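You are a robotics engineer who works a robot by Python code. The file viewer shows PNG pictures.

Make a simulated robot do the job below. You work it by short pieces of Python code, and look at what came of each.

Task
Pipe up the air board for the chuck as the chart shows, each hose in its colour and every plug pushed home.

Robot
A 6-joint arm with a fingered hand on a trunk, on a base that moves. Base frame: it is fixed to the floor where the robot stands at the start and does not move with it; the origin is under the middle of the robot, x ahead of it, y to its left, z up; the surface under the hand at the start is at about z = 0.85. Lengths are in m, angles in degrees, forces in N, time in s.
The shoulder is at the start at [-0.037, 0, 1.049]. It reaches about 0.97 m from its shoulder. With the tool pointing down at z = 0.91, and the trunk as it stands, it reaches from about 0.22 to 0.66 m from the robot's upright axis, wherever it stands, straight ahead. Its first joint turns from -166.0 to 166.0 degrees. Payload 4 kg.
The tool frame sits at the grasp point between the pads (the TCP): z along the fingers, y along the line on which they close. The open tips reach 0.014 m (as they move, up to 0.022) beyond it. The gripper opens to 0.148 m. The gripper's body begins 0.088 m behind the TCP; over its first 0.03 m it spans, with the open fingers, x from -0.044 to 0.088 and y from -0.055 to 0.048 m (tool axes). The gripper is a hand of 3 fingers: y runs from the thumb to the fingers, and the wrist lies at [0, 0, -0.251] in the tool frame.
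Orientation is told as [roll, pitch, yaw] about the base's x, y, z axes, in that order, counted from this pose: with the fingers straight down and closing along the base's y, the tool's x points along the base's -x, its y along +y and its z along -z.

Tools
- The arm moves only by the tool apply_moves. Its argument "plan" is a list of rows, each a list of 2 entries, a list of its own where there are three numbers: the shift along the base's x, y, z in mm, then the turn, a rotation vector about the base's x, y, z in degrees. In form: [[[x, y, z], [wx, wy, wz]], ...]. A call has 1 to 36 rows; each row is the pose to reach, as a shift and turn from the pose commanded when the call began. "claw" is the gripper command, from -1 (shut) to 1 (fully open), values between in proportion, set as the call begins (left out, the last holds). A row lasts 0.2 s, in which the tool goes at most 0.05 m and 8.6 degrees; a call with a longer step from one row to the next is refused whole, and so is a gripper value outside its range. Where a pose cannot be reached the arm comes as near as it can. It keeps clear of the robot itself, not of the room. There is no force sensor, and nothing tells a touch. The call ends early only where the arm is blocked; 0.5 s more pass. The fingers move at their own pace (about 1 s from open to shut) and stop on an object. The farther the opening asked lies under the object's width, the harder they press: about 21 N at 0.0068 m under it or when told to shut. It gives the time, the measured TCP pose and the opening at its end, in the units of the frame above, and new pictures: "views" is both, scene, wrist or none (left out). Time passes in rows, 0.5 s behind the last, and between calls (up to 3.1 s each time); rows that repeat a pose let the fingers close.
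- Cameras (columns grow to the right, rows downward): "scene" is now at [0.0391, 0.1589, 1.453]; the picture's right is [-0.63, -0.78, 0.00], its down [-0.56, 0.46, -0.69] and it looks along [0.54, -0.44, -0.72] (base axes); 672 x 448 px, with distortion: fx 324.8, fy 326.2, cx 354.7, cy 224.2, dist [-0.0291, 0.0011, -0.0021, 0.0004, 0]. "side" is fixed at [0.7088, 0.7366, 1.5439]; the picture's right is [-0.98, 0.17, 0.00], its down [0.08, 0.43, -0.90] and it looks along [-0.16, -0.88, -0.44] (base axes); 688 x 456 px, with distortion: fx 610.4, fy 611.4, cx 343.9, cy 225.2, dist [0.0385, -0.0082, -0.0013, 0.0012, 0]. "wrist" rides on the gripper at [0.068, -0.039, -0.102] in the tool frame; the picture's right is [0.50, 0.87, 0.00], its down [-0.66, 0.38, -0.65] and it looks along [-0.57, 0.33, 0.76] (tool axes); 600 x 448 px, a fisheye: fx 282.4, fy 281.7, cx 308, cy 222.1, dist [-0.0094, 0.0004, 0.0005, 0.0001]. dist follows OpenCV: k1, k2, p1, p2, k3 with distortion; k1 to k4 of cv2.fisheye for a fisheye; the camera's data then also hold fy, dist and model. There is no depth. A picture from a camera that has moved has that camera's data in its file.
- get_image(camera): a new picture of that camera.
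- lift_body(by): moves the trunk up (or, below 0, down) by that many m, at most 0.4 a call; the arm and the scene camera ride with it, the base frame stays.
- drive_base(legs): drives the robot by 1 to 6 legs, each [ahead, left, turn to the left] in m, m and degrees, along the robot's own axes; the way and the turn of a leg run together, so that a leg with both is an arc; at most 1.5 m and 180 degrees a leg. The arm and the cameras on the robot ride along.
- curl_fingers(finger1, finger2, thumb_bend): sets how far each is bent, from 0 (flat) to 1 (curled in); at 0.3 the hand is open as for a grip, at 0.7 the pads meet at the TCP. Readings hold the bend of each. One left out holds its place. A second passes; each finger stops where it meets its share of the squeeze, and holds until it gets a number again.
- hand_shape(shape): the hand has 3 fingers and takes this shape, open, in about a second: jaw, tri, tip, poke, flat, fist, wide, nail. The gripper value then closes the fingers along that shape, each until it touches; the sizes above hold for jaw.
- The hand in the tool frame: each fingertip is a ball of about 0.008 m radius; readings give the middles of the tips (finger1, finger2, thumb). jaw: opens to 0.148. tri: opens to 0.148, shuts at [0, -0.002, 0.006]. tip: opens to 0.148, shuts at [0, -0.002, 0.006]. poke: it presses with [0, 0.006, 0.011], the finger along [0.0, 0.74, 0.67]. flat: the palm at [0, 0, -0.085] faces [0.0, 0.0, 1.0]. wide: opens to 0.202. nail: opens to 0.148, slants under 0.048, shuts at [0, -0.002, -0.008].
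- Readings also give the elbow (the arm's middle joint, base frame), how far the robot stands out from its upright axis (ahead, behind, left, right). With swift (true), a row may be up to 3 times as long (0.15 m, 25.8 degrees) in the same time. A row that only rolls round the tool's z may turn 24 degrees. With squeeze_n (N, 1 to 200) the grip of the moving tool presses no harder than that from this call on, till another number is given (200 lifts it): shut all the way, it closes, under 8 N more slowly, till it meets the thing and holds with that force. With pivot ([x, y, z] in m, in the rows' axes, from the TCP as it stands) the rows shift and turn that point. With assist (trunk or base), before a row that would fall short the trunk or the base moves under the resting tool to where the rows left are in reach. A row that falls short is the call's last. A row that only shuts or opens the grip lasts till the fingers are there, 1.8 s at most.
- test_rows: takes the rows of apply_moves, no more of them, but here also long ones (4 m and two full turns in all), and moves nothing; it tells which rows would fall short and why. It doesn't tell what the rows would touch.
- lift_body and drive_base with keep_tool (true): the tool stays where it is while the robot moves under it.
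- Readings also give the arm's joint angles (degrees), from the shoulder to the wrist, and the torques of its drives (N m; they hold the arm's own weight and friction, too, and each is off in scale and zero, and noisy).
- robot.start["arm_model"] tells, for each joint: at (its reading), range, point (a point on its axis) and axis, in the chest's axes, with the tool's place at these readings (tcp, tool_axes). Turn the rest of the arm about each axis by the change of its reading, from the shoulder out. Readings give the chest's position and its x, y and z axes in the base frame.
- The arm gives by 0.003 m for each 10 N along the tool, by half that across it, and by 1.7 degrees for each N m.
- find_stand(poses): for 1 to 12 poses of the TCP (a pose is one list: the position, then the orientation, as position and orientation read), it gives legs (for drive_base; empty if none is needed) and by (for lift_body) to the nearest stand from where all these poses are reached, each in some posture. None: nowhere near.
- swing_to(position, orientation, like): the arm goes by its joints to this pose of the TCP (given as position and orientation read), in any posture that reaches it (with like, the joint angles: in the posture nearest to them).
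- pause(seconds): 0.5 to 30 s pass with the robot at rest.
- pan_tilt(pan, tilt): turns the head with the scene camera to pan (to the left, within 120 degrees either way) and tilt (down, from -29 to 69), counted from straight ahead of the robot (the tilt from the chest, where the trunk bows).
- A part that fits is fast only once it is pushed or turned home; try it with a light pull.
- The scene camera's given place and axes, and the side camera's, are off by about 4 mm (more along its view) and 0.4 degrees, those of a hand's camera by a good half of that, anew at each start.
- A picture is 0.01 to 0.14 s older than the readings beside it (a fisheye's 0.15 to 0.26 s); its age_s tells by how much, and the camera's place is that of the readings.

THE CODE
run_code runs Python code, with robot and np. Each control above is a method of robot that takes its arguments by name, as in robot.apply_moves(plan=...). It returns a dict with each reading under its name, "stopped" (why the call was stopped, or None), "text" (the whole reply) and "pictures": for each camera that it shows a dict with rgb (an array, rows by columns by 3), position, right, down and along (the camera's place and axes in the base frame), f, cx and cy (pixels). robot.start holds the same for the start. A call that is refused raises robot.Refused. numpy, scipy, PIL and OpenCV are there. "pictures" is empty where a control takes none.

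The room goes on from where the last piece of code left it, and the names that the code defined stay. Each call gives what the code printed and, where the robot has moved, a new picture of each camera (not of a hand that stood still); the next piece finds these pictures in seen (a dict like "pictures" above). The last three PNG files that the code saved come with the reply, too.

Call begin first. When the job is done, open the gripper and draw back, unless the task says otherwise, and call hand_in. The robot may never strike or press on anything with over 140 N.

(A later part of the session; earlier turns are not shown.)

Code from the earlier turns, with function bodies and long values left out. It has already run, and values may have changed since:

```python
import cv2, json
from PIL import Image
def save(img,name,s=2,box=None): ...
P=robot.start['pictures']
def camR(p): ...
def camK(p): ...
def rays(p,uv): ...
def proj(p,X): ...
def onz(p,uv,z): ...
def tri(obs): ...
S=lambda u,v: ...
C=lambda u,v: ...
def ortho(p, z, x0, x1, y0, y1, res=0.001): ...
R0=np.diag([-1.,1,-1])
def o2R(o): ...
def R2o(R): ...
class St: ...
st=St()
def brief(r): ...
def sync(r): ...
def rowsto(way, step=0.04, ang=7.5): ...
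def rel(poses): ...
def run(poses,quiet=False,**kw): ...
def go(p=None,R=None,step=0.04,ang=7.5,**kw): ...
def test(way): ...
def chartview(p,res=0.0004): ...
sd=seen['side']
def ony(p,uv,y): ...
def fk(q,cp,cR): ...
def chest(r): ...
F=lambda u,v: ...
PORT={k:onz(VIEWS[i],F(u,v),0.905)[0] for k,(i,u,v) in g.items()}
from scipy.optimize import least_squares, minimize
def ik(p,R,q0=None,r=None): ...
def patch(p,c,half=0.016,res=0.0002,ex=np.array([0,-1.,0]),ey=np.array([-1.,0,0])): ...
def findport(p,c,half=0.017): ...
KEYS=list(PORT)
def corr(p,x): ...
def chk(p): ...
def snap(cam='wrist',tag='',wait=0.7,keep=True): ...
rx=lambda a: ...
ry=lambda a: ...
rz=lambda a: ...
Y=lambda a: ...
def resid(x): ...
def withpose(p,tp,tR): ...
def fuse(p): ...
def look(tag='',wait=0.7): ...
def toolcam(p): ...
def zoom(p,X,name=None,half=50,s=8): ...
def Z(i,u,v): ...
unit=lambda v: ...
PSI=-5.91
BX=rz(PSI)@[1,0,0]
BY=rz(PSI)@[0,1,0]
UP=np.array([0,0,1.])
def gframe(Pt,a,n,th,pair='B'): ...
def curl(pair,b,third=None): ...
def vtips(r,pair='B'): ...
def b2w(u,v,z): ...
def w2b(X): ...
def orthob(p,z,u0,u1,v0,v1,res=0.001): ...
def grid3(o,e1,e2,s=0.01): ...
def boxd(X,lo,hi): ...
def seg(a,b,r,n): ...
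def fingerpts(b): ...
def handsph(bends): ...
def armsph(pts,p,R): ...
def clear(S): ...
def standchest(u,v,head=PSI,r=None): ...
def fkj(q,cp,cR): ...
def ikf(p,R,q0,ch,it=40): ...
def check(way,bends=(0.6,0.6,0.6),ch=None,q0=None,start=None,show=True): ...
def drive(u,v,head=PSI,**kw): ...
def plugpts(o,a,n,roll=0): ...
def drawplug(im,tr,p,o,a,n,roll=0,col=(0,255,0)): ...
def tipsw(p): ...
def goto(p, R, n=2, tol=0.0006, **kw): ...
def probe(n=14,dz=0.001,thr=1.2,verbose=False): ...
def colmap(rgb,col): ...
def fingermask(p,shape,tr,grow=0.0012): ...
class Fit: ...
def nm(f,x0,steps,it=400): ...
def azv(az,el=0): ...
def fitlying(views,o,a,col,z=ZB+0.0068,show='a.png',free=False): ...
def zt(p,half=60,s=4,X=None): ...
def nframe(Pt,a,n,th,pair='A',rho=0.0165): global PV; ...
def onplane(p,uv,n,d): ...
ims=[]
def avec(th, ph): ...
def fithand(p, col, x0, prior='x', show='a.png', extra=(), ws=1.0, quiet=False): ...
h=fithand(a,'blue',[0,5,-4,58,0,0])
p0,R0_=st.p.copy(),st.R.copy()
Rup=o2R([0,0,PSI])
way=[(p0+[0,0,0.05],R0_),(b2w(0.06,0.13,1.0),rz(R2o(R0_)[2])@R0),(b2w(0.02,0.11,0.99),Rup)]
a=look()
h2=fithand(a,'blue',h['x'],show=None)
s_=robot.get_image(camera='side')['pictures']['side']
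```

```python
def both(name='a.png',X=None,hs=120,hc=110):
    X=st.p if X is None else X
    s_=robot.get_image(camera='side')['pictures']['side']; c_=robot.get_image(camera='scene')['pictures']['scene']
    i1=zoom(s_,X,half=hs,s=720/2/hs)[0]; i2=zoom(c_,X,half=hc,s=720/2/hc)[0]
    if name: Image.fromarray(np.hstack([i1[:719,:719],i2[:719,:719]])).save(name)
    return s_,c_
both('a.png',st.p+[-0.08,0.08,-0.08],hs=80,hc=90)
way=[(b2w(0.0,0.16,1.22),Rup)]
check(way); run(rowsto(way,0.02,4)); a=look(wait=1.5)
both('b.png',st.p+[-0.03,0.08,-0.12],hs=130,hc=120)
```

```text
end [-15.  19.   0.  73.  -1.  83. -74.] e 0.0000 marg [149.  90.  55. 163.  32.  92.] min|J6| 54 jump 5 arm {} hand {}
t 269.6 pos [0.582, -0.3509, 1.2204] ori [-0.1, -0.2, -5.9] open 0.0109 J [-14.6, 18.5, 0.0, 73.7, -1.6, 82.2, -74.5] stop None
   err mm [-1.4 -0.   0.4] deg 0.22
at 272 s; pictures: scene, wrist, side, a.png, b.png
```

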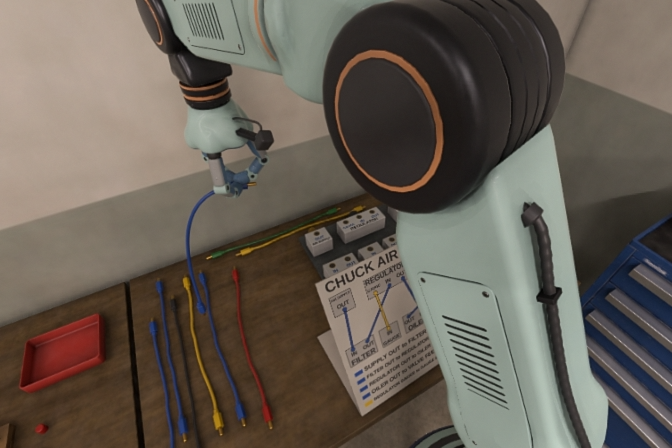

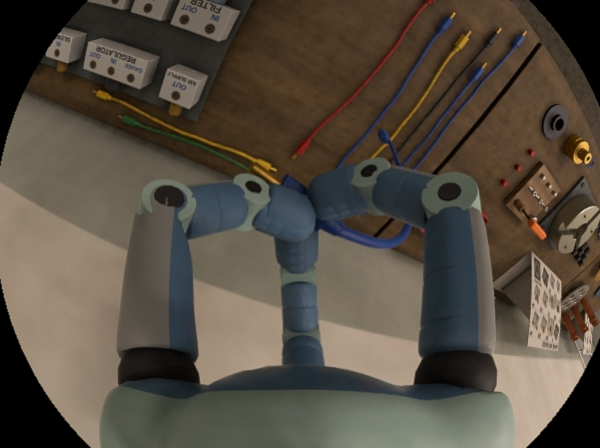

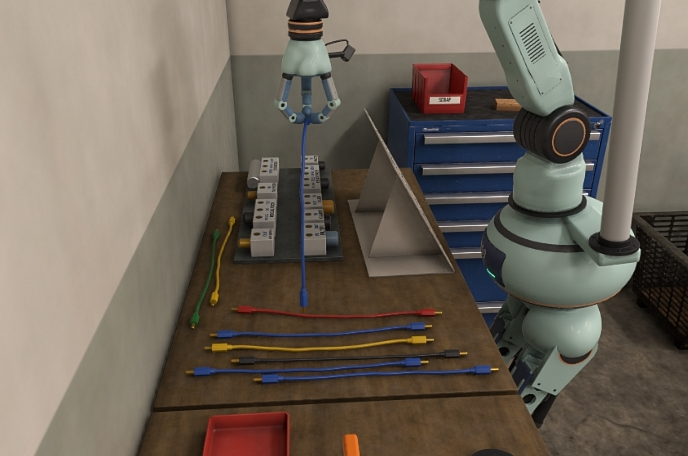

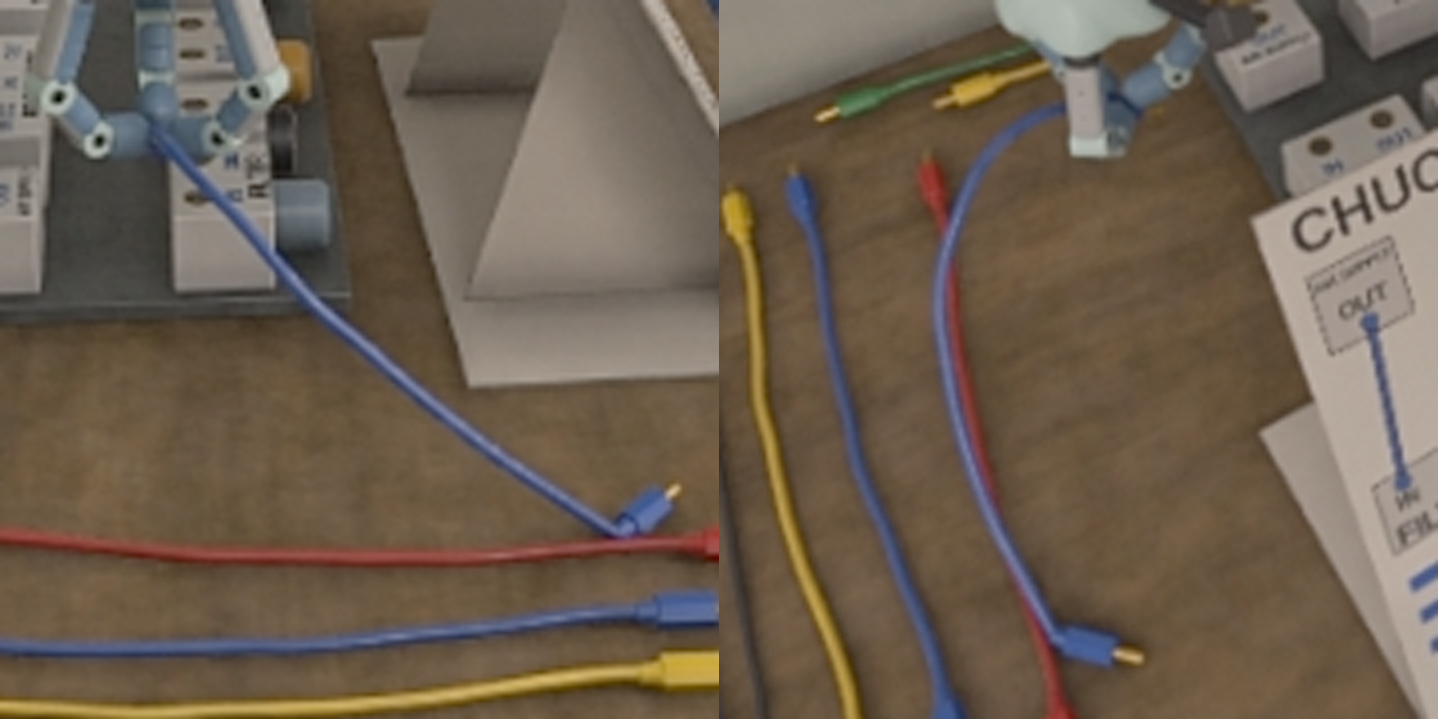

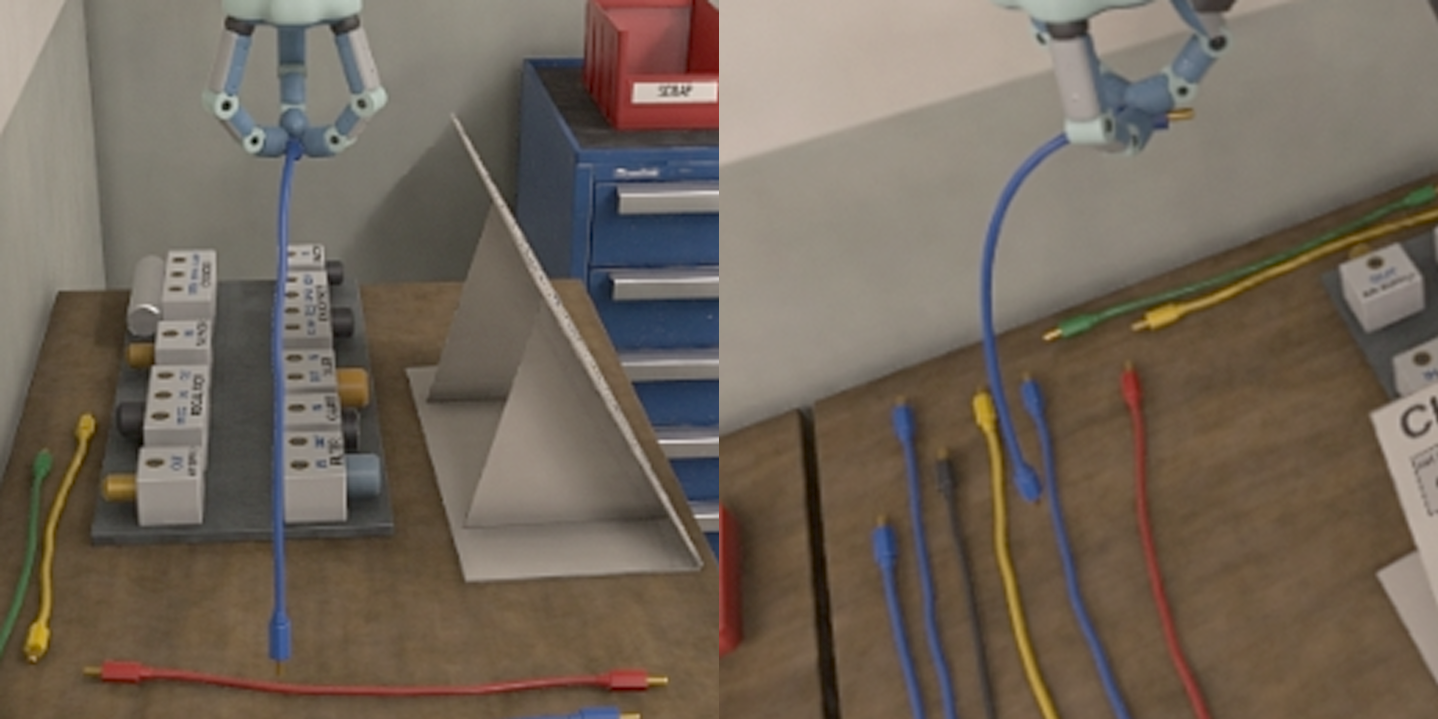

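```python
print(vtips(st.r,'A').tolist(),st.r['opening'])
def blob(p,uv,col,half=8):
    u,v=int(round(uv[0])),int(round(uv[1])); L=(colmap(p['rgb'],col)[v-half:v+half+1,u-half:u+half+1]+1)/2; L=np.clip(L-0.25,0,1)
    yy,xx=np.mgrid[v-half:v+half+1,u-half:u+half+1]; return np.array([(L*xx).sum(),(L*yy).sum()])/L.sum()
def cams():
    return [robot.get_image(camera=c)['pictures'][c] for c in ('side','scene')]
for i in range(8):
    s_,c_=cams(); b1=blob(s_,(304,298),'blue',7); b2=blob(c_,(201,306),'blue',6); print(b1.round(2),b2.round(2),w2b(tri([(s_,b1),(c_,b2)])[0])); robot.pause(seconds=0.5)
a=look(); save(zoom(a,tri([(s_,b1),(c_,b2)])[0],half=40,s=10)[0],'a.png',1)
print(w2b(st.p),st.r['opening'])
```

```text
[[11.8, 3.0, -9.7], [-12.5, 0.1, -9.1], [-0.7, -6.2, -16.0]] 0.0107
[304.78 297.09] [206.95 302.31] [0.0207 0.2977 0.9313]
[310.   298.51] [206.84 303.97] [0.0133 0.2996 0.9312]
[309.99 298.61] [206.86 303.99] [0.0134 0.2996 0.931 ]
[310.   298.55] [206.85 304.05] [0.0133 0.2996 0.931 ]
[310.01 298.45] [206.84 303.85] [0.0134 0.2995 0.9313]
[309.99 298.58] [206.85 304.08] [0.0133 0.2997 0.931 ]
[310.   298.54] [206.85 303.95] [0.0134 0.2996 0.9311]
[310.02 298.56] [206.84 303.94] [0.0134 0.2996 0.9311]
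[-0.    0.16  1.22] 0.0
at 280 s; pictures: scene, wrist, side, a.png
```

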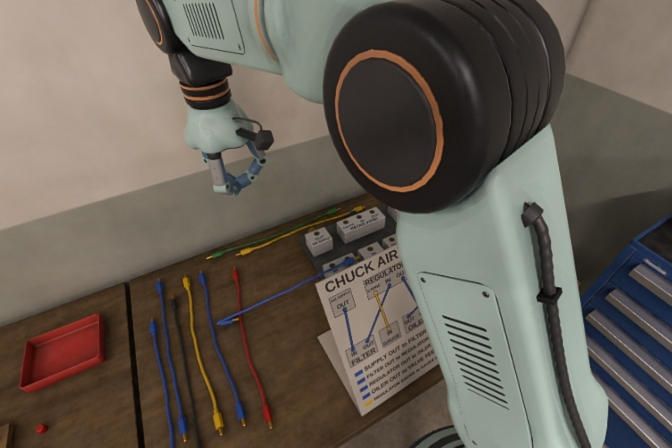

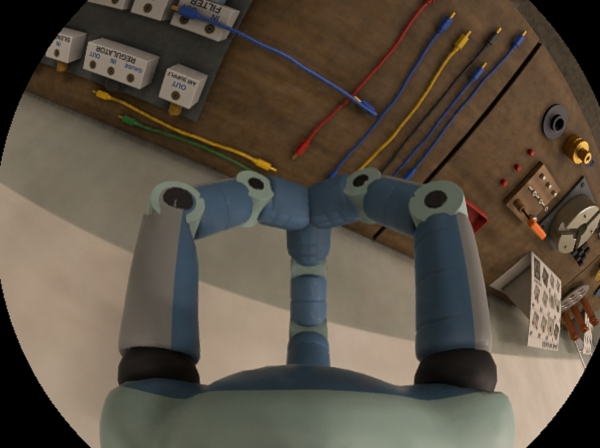

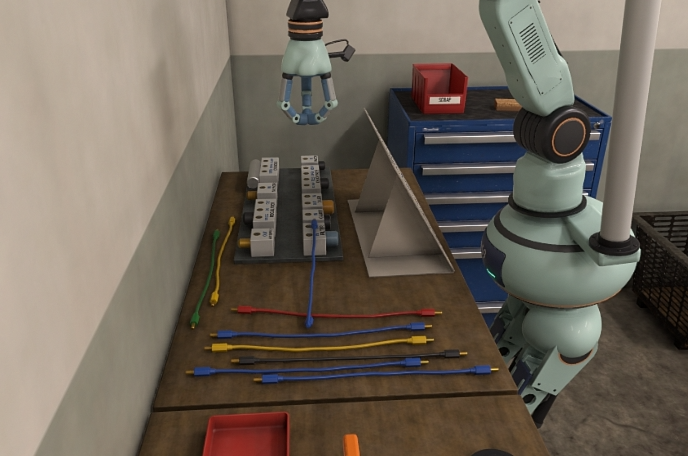

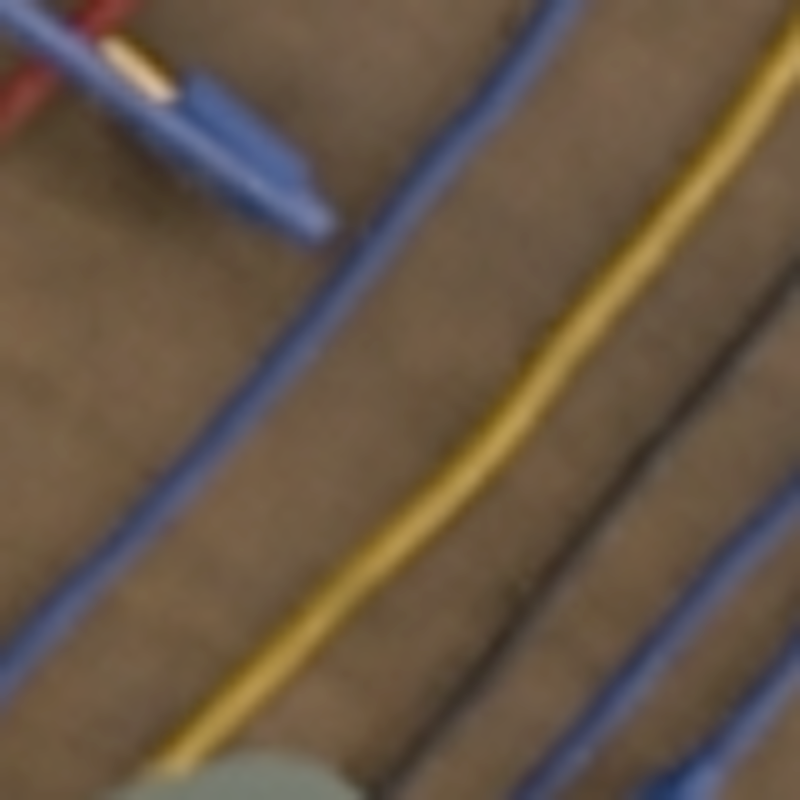

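```python
w=seen['wrist']; X=onz(w,[(377,113),(365,104),(355,97),(185,10)],0.857); print(w2b(X))
go(claw=-0.3,squeeze_n=10,quiet=True)
way=[(b2w(0.0,0.27,0.93),Y(PSI+90-30))]; check(way); run(rowsto(way)); a=look()
way=[(b2w(0.0,0.30,0.93),Y(PSI-30))]; check(way); run(rowsto(way)); b=look()
Image.fromarray(np.hstack([orthob(a,0.856,-0.08,0.08,0.2,0.37,0.00025),orthob(b,0.856,-0.08,0.08,0.2,0.37,0.00025)])).save('a.png')
```

```text
[[ 0.0046  0.2987  0.857 ]
 [ 0.0027  0.2715  0.857 ]
 [ 0.0015  0.2501  0.857 ]
 [-0.0074 -0.0701  0.857 ]]
end [ -25.   40.    0.   87.   -3.   47. -122.] e 0.0000 marg [139.  78.  59. 161.  36.  50.] min|J6| 47 jump 4 arm {} hand {}
t 282.7 pos [0.5927, -0.2436, 0.929] ori [0.0, 0.1, 54.0] open 0.0505 J [-24.5, 40.2, 0.0, 87.8, -3.3, 47.0, -122.5] stop None
   err mm [-2.1 -2.1 -1. ] deg 0.13
end [-27.  42.   0.  84.  -3.  49. -30.] e 0.0000 marg [137.  76.  60. 161.  66.  56.] min|J6| 48 jump 6 arm {} hand {}
t 286.1 pos [0.5954, -0.2114, 0.9288] ori [-0.4, 0.1, -36.1] open 0.0505 J [-27.4, 42.2, 0.0, 83.8, -3.7, 49.3, -29.3] stop None
   err mm [-2.4  0.2 -1.2] deg 0.45
at 287 s; pictures: scene, wrist, side, a.png
```

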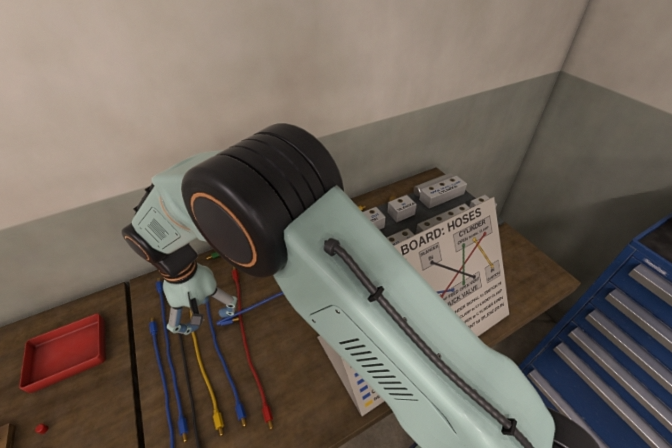

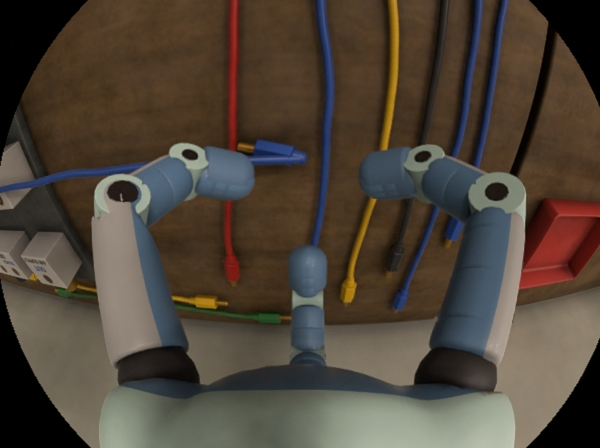

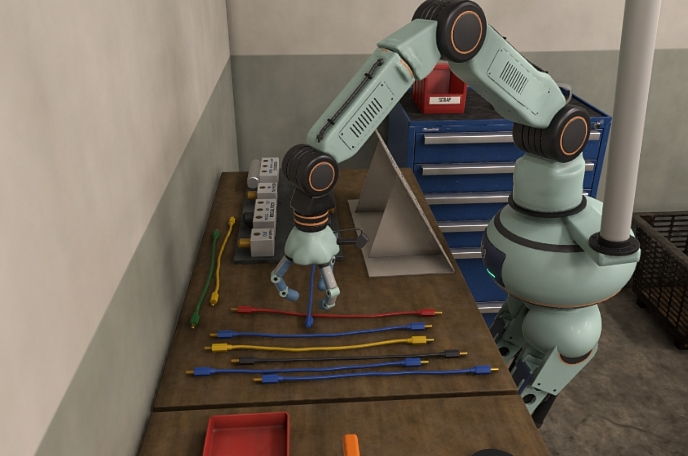

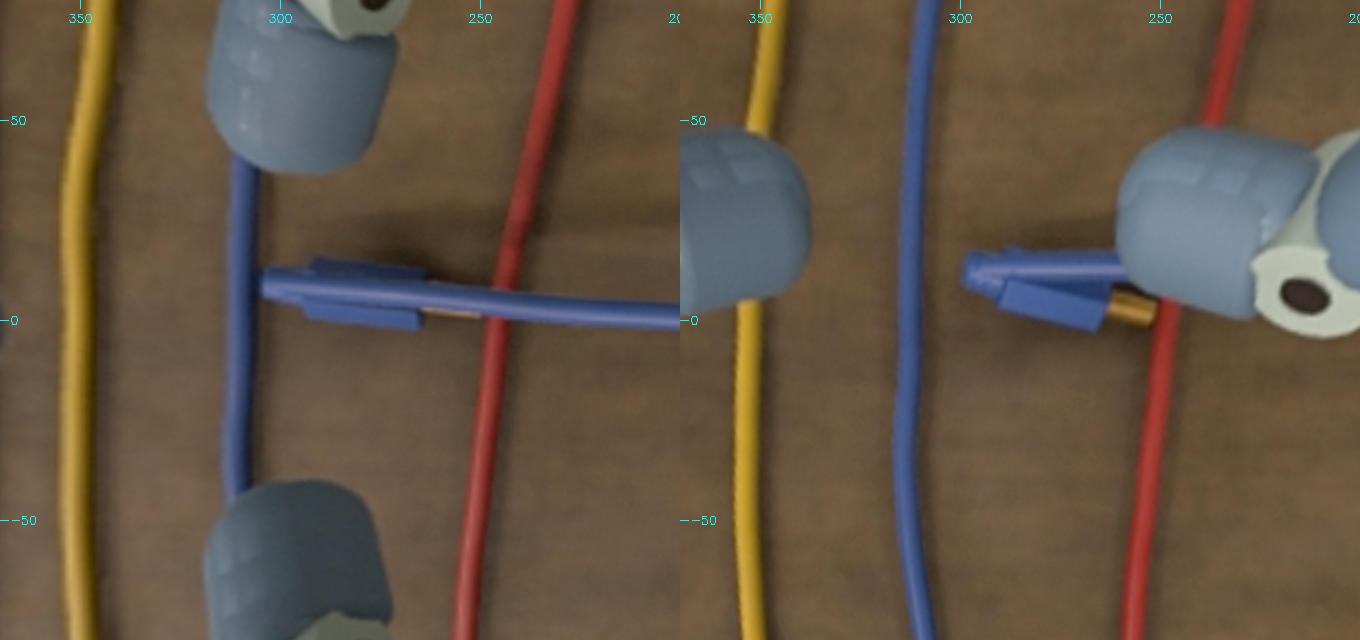

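```python
from scipy.ndimage import map_coordinates
def colmask(p,col,sig):
    L=(colmap(p['rgb'],col)+1)/2
    if 'tips' in p and p['model']=='fisheye':
        M=fingermask(p,L.shape,(0,0,1),grow=0.002); L=L*(1-M)
    return cv2.GaussianBlur(L,(0,0),sig)
def fitseg(views,X0,d,col,hl=0.02,show='a.png',search=0.012):
    d=unit(d); e1=unit(np.cross(d,UP if abs(d[2])<0.9 else BX)); e2=np.cross(e1,d); t=np.linspace(-hl,hl,21)
    Ls=[colmask(p,col,max(1.0,0.0025/np.linalg.norm(p['position']-X0)*p['f'])) for p in views]
    def line(x): return X0+x[0]*e1+x[1]*e2+t[:,None]*unit(d+x[2]*e1+x[3]*e2)
    def cost(x):
        X=line(x); return -sum(map_coordinates(L,proj(p,X)[:,::-1].T,order=1).mean() for p,L in zip(views,Ls))*100
    G=np.arange(-search,search+1e-9,0.002); x0=min(([i,j,0,0] for i in G for j in G),key=cost)
    x,s_=nm(cost,x0,[0.002,0.002,0.1,0.1]); X=line(x); ims=[]
    for p in views:
        hf=60 if p['model']=='fisheye' else 30
        im,(u0,v0,s)=zoom(p,X[10],half=hf,s=200/hf)
        for q in ((proj(p,X[::5])-[u0,v0]+.5)*s-.5): cv2.circle(im,(int(q[0]),int(q[1])),2,(0,255,0),-1)
        ims.append(im[:399,:399])
    if show: Image.fromarray(np.hstack(ims)).save(show)
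    dd=unit(X[-1]-X[0]); print('seg b',(w2b(X[10])*1000).round(1),'dir b',np.r_[dd@BX,dd@BY,dd[2]].round(2),'score %.0f'%s_); return X[10],dd
Xh,dh=fitseg([a,b],b2w(0.004,0.215,0.872),-BY+0.15*UP,'blue',hl=0.025)
def xframe(X,d,yawref=None,zoff=-0.008,yoff=-0.003):
    # tool x along +-d, tool z as near to straight down as it can be
    d=unit(d); ref=st.R[:,0] if yawref is None else Y(yawref)[:,0]
    x=d*np.sign(d@ref); z=unit(-UP+x*x[2]); R=np.stack([x,np.cross(z,x),z],1)
    return np.asarray(X)-R@[0,yoff,zoff],R
Xg=Xh-dh*0.025
p_,R_=xframe(Xg,dh,PSI-90,zoff=-0.006); print(w2b(p_),R2o(R_))
check([(p_+[0,0,0.05],R_),(p_,R_)])
```

```text
seg b [  1.3 216.3 880.6] dir b [-0.06 -0.82  0.57] score 84
[0.0056 0.2331 0.8613] [   0.      -34.9532 -100.139 ]
end [-32.  61.   0.  66. -31.  74.  54.] e 0.0000 marg [131.  57.  63. 133.  38. 118.] min|J6| 49 jump 8 arm {} hand {'bench': -14}
at 287 s; pictures: a.png
```

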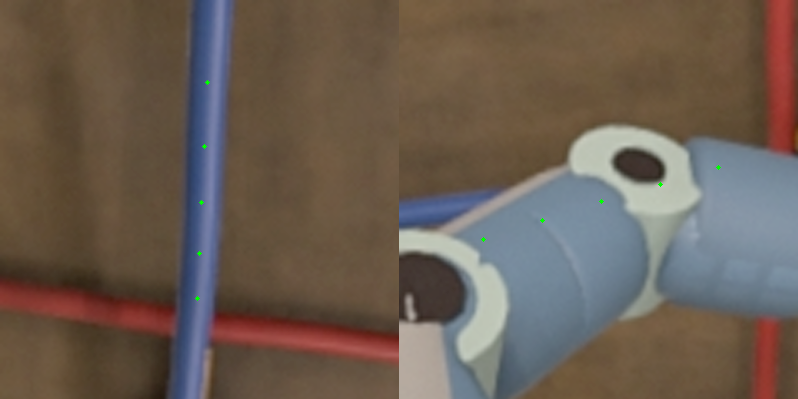

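```python
go(b2w(0.0,0.24,0.93),Y(PSI-40),claw=0.6,quiet=True); b=look()
Xh,dh=fitseg([a,b],b2w(0.002,0.225,0.870),-BY+0.15*UP,'blue',hl=0.025)
Xg=Xh-dh*0.015
p_,R_=xframe(Xg,dh,PSI-90,zoff=-0.005); print(w2b(p_),R2o(R_))
```

```text
seg b [  2.3 226.1 877.1] dir b [-0.09 -0.99  0.15] score 146
[0.0065 0.2399 0.87  ] [   0.       -8.4703 -100.8886]
at 288 s; pictures: scene, wrist, side, a.png
```

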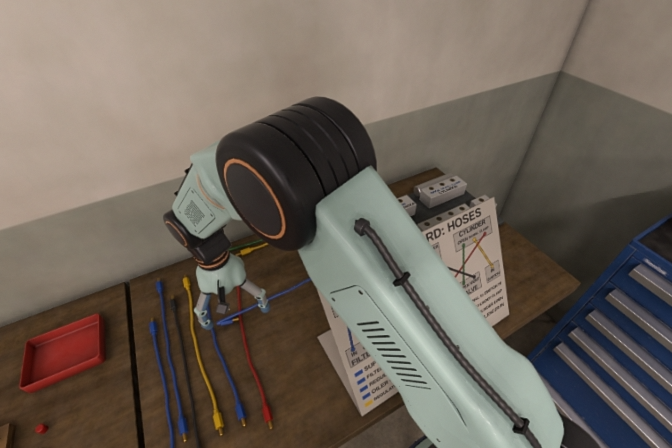

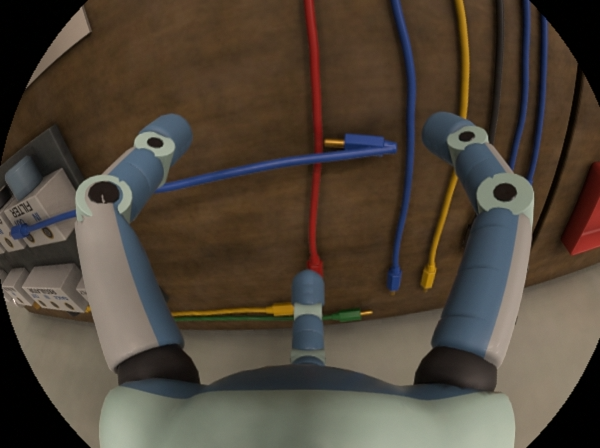

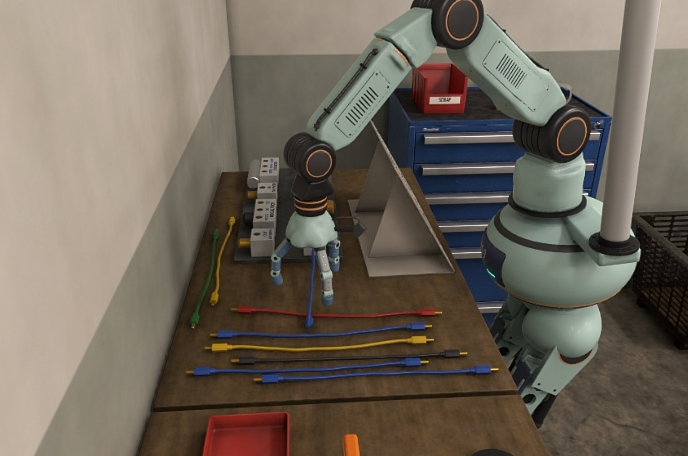

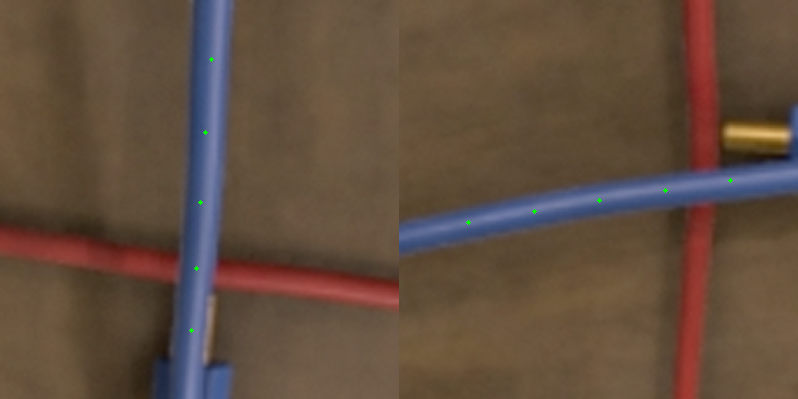

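```python
Xg=Xh-dh*0.026
p_,R_=xframe(Xg,dh,PSI-90,zoff=-0.006)
go(p_+[0,0,0.05],R_,claw=-0.6,quiet=True); a=goto(p_,R_,n=2,step=0.01); ims=[zt(a,80,3)]
go(claw=-1,squeeze_n=12,quiet=True); a=look(); print(vtips(st.r,'A').tolist(),st.r['opening']); ims.append(zt(a,80,3))
go(st.p+[0,0,0.03],step=0.008,quiet=True); go(st.p+[0,0,0.09]-0.02*BY,step=0.015,quiet=True); a=look(wait=2); print(vtips(st.r,'A').tolist(),st.r['opening']); ims.append(zt(a,80,3))
Image.fromarray(np.hstack(ims)).save('a.png')
both('b.png',st.p+[0,0,-0.03],hs=70,hc=80)
```

```text
[[6.6, 5.2, -7.1], [-6.1, 4.1, -8.2], [-0.1, -11.6, -7.3]] 0.0015
[[6.6, 5.2, -7.1], [-6.1, 4.1, -8.2], [-0.1, -11.6, -7.3]] 0.0018
at 302 s; pictures: scene, wrist, side, a.png, b.png
```

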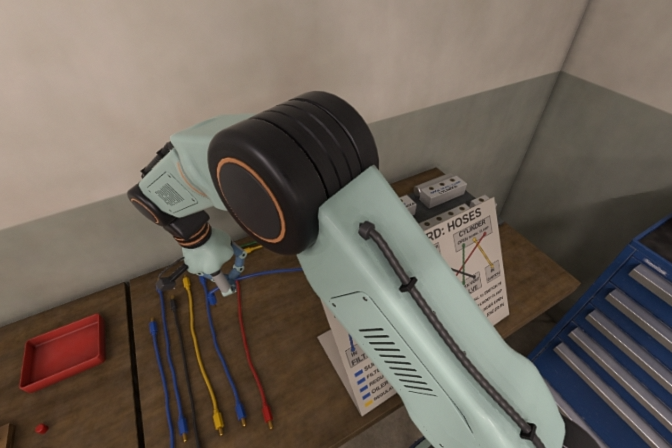

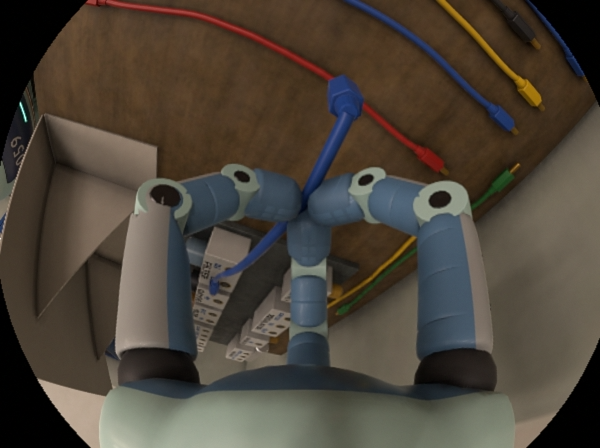

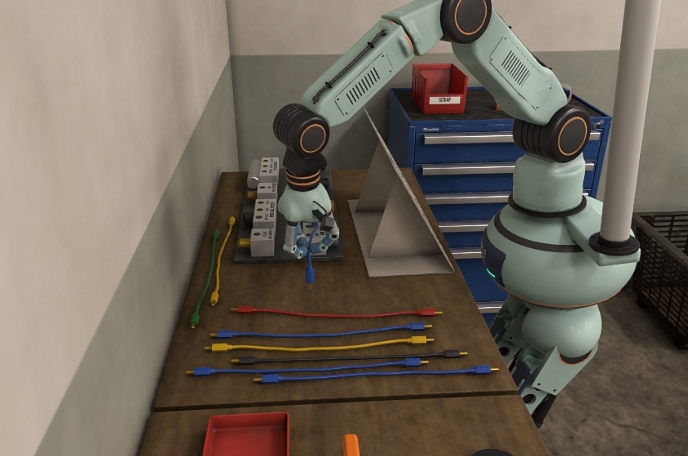

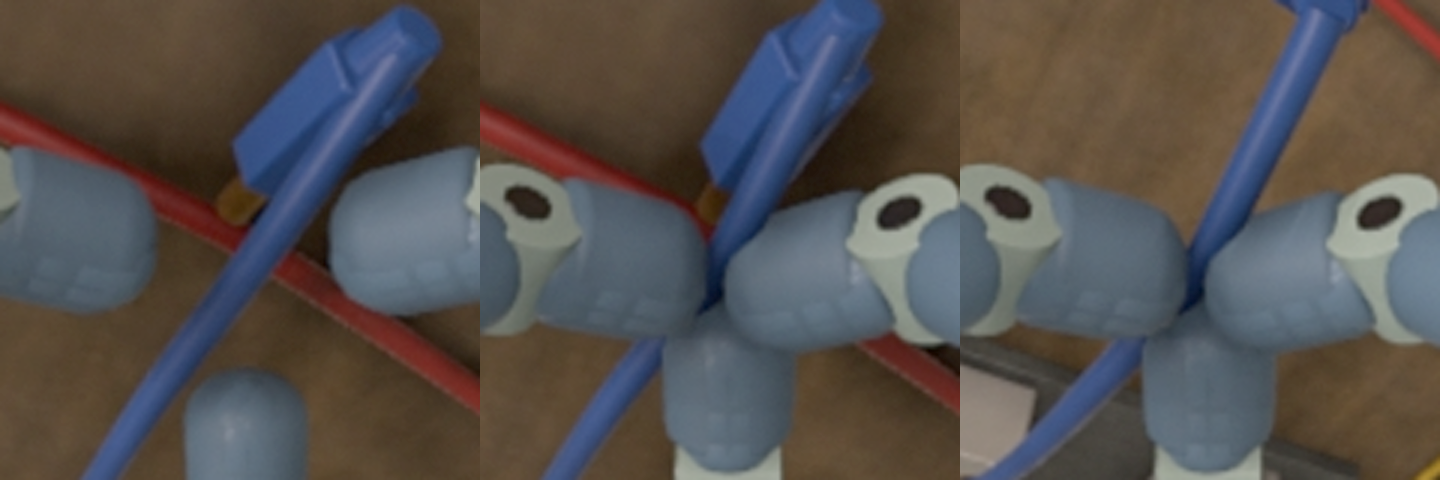

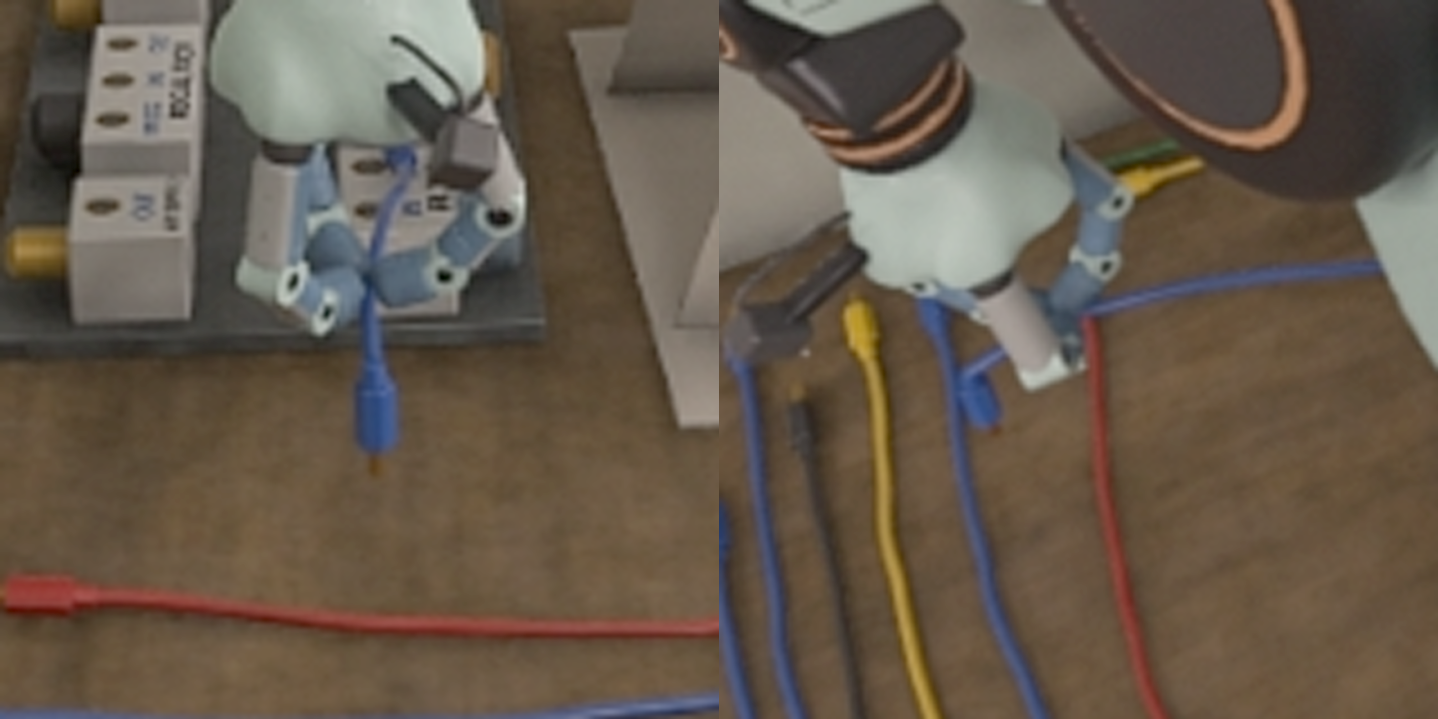

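```python
def darkblob(p,X,rad=0.013):
    im,XX=patch(p,X,0.016,0.0005); g=im.astype(np.float32)[...,2]; 
    c=np.array(X,float)
    for _ in range(4):
        d=np.linalg.norm(XX-c,axis=2); bg=np.percentile(g[(d<0.013)],90); w=np.clip(bg*0.8-g,0,None)*(d<0.0115); c=(XX*w[...,None]).sum((0,1))/w.sum()
    return c
S0=dict(P['side']); S0['rgb']=np.mean([P['side']['rgb'].astype(float),sd['rgb'].astype(float)],0).astype(np.uint8)
SC=np.zeros(6)
for it in range(3):
    Sx=corr(S0,SC); ob=[]
    for k in KEYS:
        c=darkblob(Sx,PORT[k]); ob.append(proj(Sx,c)[0])
    ob=np.array(ob); PP=np.array([PORT[k] for k in KEYS])
    s=least_squares(lambda x:np.r_[(proj(corr(S0,x),PP)-ob).ravel()/0.3,x/np.r_[[0.004]*3,[0.007]*3]],SC,loss='soft_l1',x_scale=0.001); SC=s.x
    print(SC,np.sqrt(np.mean(s.fun[:36]**2))*0.3)
print((s.fun[:36]*0.3).reshape(-1,2).round(1).tolist())
def side(): return corr(robot.get_image(camera='side')['pictures']['side'],SC)
def hoseR(az,tau):
    # tool x points along azimuth az (bench degrees), raised by tau above the horizontal
    x=azv(az+PSI,tau); z=unit(-UP+x*x[2]); return np.stack([x,np.cross(z,x),z],1)
way=[(b2w(0.0,0.22,1.10),hoseR(90,20)),(b2w(0.0,0.2,1.30),hoseR(90,60))]
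check(way)
```

```text
[-0.0012 -0.     -0.0009  0.0008  0.0031 -0.0011] 0.04063323830893207
[-0.0012 -0.     -0.0009  0.0007  0.0031 -0.0011] 0.040726388242448466
[-0.0012 -0.     -0.0009  0.0007  0.0031 -0.0011] 0.04072714565181912
[[-0.1, 0.1], [0.0, -0.0], [-0.1, 0.0], [-0.1, 0.0], [-0.0, 0.0], [0.1, 0.1], [0.0, -0.0], [0.1, 0.0], [0.0, -0.0], [0.0, -0.0], [0.0, 0.0], [0.0, -0.0], [0.0, -0.0], [0.0, -0.1], [-0.0, -0.0], [-0.0, -0.0], [-0.0, -0.0], [0.0, 0.0]]
end [  6.  17.   0.  84.  60.  87. -16.] e 0.0000 marg [142.  85.  56. 104.  28. 142.] min|J6| 57 jump 7 arm {} hand {}
at 302 s; pictures: none, as the robot has not moved
```

```python
run(rowsto(way,0.015,3)); a=look(wait=1.5); print(vtips(st.r,'A').tolist(),st.r['opening'])
both('a.png',st.p+[0,-0.03,-0.17],hs=130,hc=130)
save(a['rgb'],'b.png',2)
```

```text
t 310.2 pos [0.5856, -0.3113, 1.3015] ori [-0.2, 60.0, -95.9] open 0.0018 J [6.0, 16.6, 0.0, 83.9, 60.4, 86.7, -16.6] stop None
   err mm [-2.  -0.2  1.5] deg 0.21
[[6.6, 5.2, -7.1], [-6.1, 4.1, -8.2], [-0.1, -11.6, -7.3]] 0.0018
at 312 s; pictures: scene, wrist, side, a.png, b.png
```

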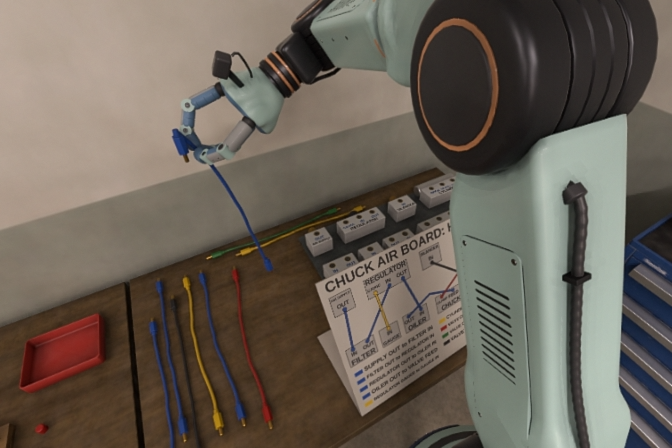

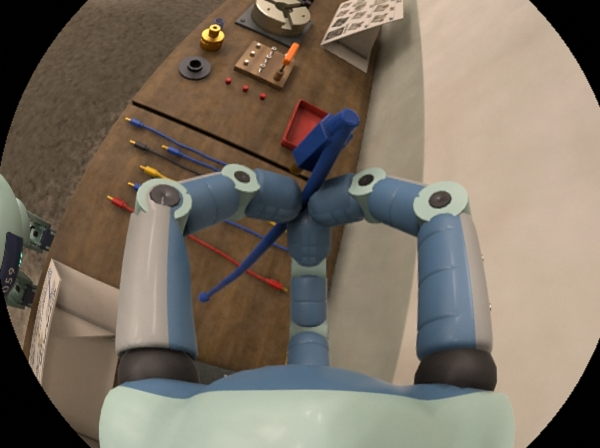

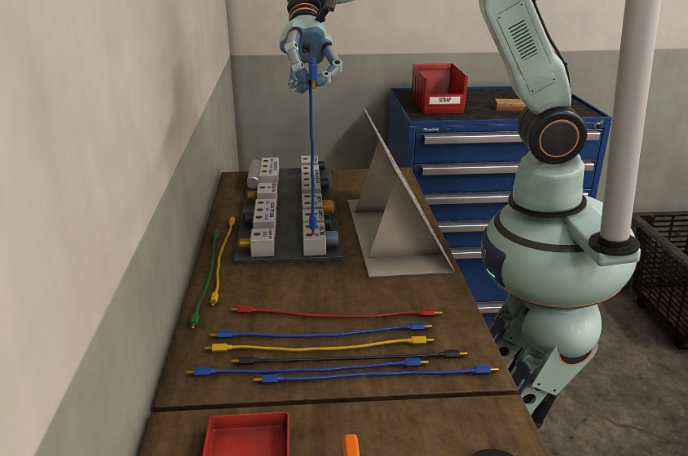

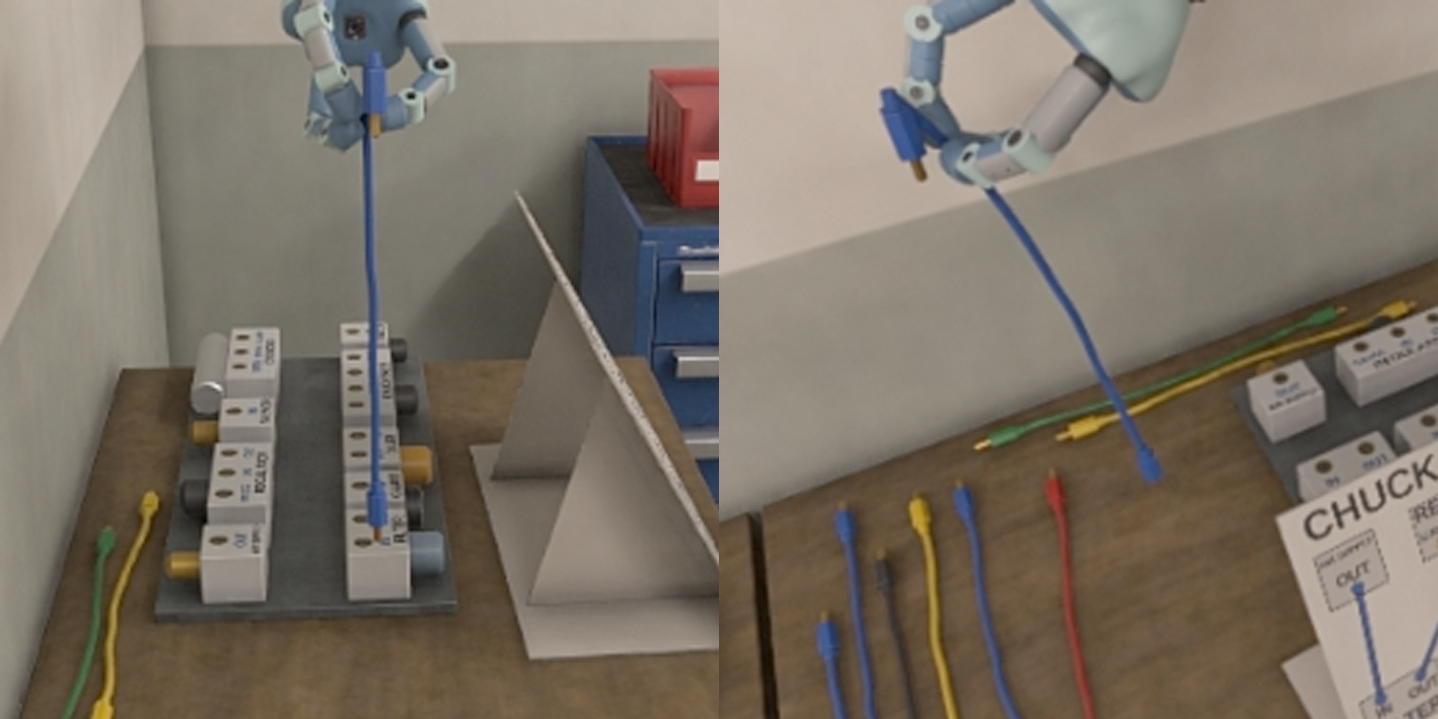

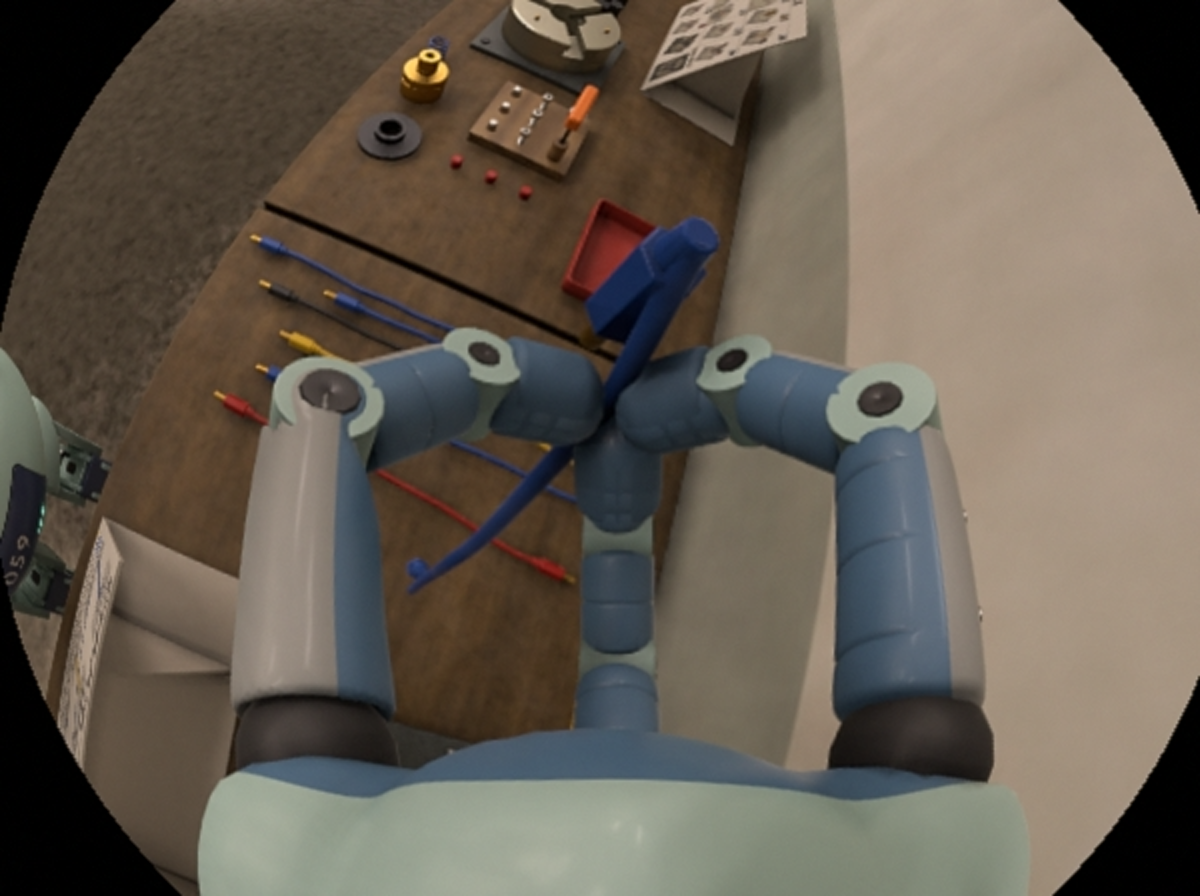

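```python
def blob(p,uv,col,half=8,it=3):
    M=np.clip((colmap(p['rgb'],col)+1)/2-0.25,0,1); uv=np.array(uv,float); yy,xx=np.mgrid[:M.shape[0],:M.shape[1]]
    for _ in range(it):
        w=M*np.exp(-((xx-uv[0])**2+(yy-uv[1])**2)/(2*(half/1.5)**2)); uv=np.array([(w*xx).sum(),(w*yy).sum()])/w.sum()
    return uv
for i in range(14):
    s_=side(); c_=robot.get_image(camera='scene')['pictures']['scene']; w_=robot.get_image(camera='wrist')['pictures']['wrist']
    b1=blob(s_,(313,221),'blue',5); b2=blob(c_,(268,265),'blue',5); b3=blob(w_,(206,294),'blue',5)
    print(b1.round(2),b2.round(2),b3.round(2),(w2b(tri([(s_,b1),(c_,b2)])[0])*1000).round(1)); robot.pause(seconds=0.5)
```

```text
[313.46 222.69] [263.   266.78] [207.45 287.87] [  -7.6  161.2 1013.8]
[313.39 222.51] [263.24 266.55] [207.11 288.41] [  -7.5  160.6 1014. ]
[313.25 222.47] [263.06 266.54] [207.17 288.59] [  -7.3  160.9 1014.1]
[313.26 222.54] [262.68 266.76] [207.08 288.68] [  -7.4  161.7 1014.3]
[313.14 222.42] [262.77 266.72] [206.92 288.96] [  -7.2  161.5 1014.3]
[313.09 222.43] [262.57 266.84] [206.97 289.94] [  -7.2  161.9 1014.4]
[312.98 222.2 ] [263.26 266.38] [206.33 290.58] [  -6.9  160.3 1014.3]
[313.04 222.41] [262.95 266.59] [206.87 289.77] [  -7.   161.  1014.2]
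[313.01 222.31] [263.1  266.49] [206.73 290.43] [  -7.   160.7 1014.2]
[313.01 222.33] [263.03 266.46] [206.92 290.24] [  -6.9  160.8 1014.3]
[313.   222.34] [263.01 266.46] [206.8  290.44] [  -6.9  160.8 1014.3]
[313.   222.36] [263.04 266.47] [206.78 290.34] [  -6.9  160.8 1014.2]
[313.01 222.35] [263.03 266.44] [206.91 290.33] [  -6.9  160.8 1014.3]
[313.01 222.34] [263.01 266.42] [206.84 290.32] [  -6.9  160.8 1014.3]
at 324 s; pictures: scene, wrist, side
```

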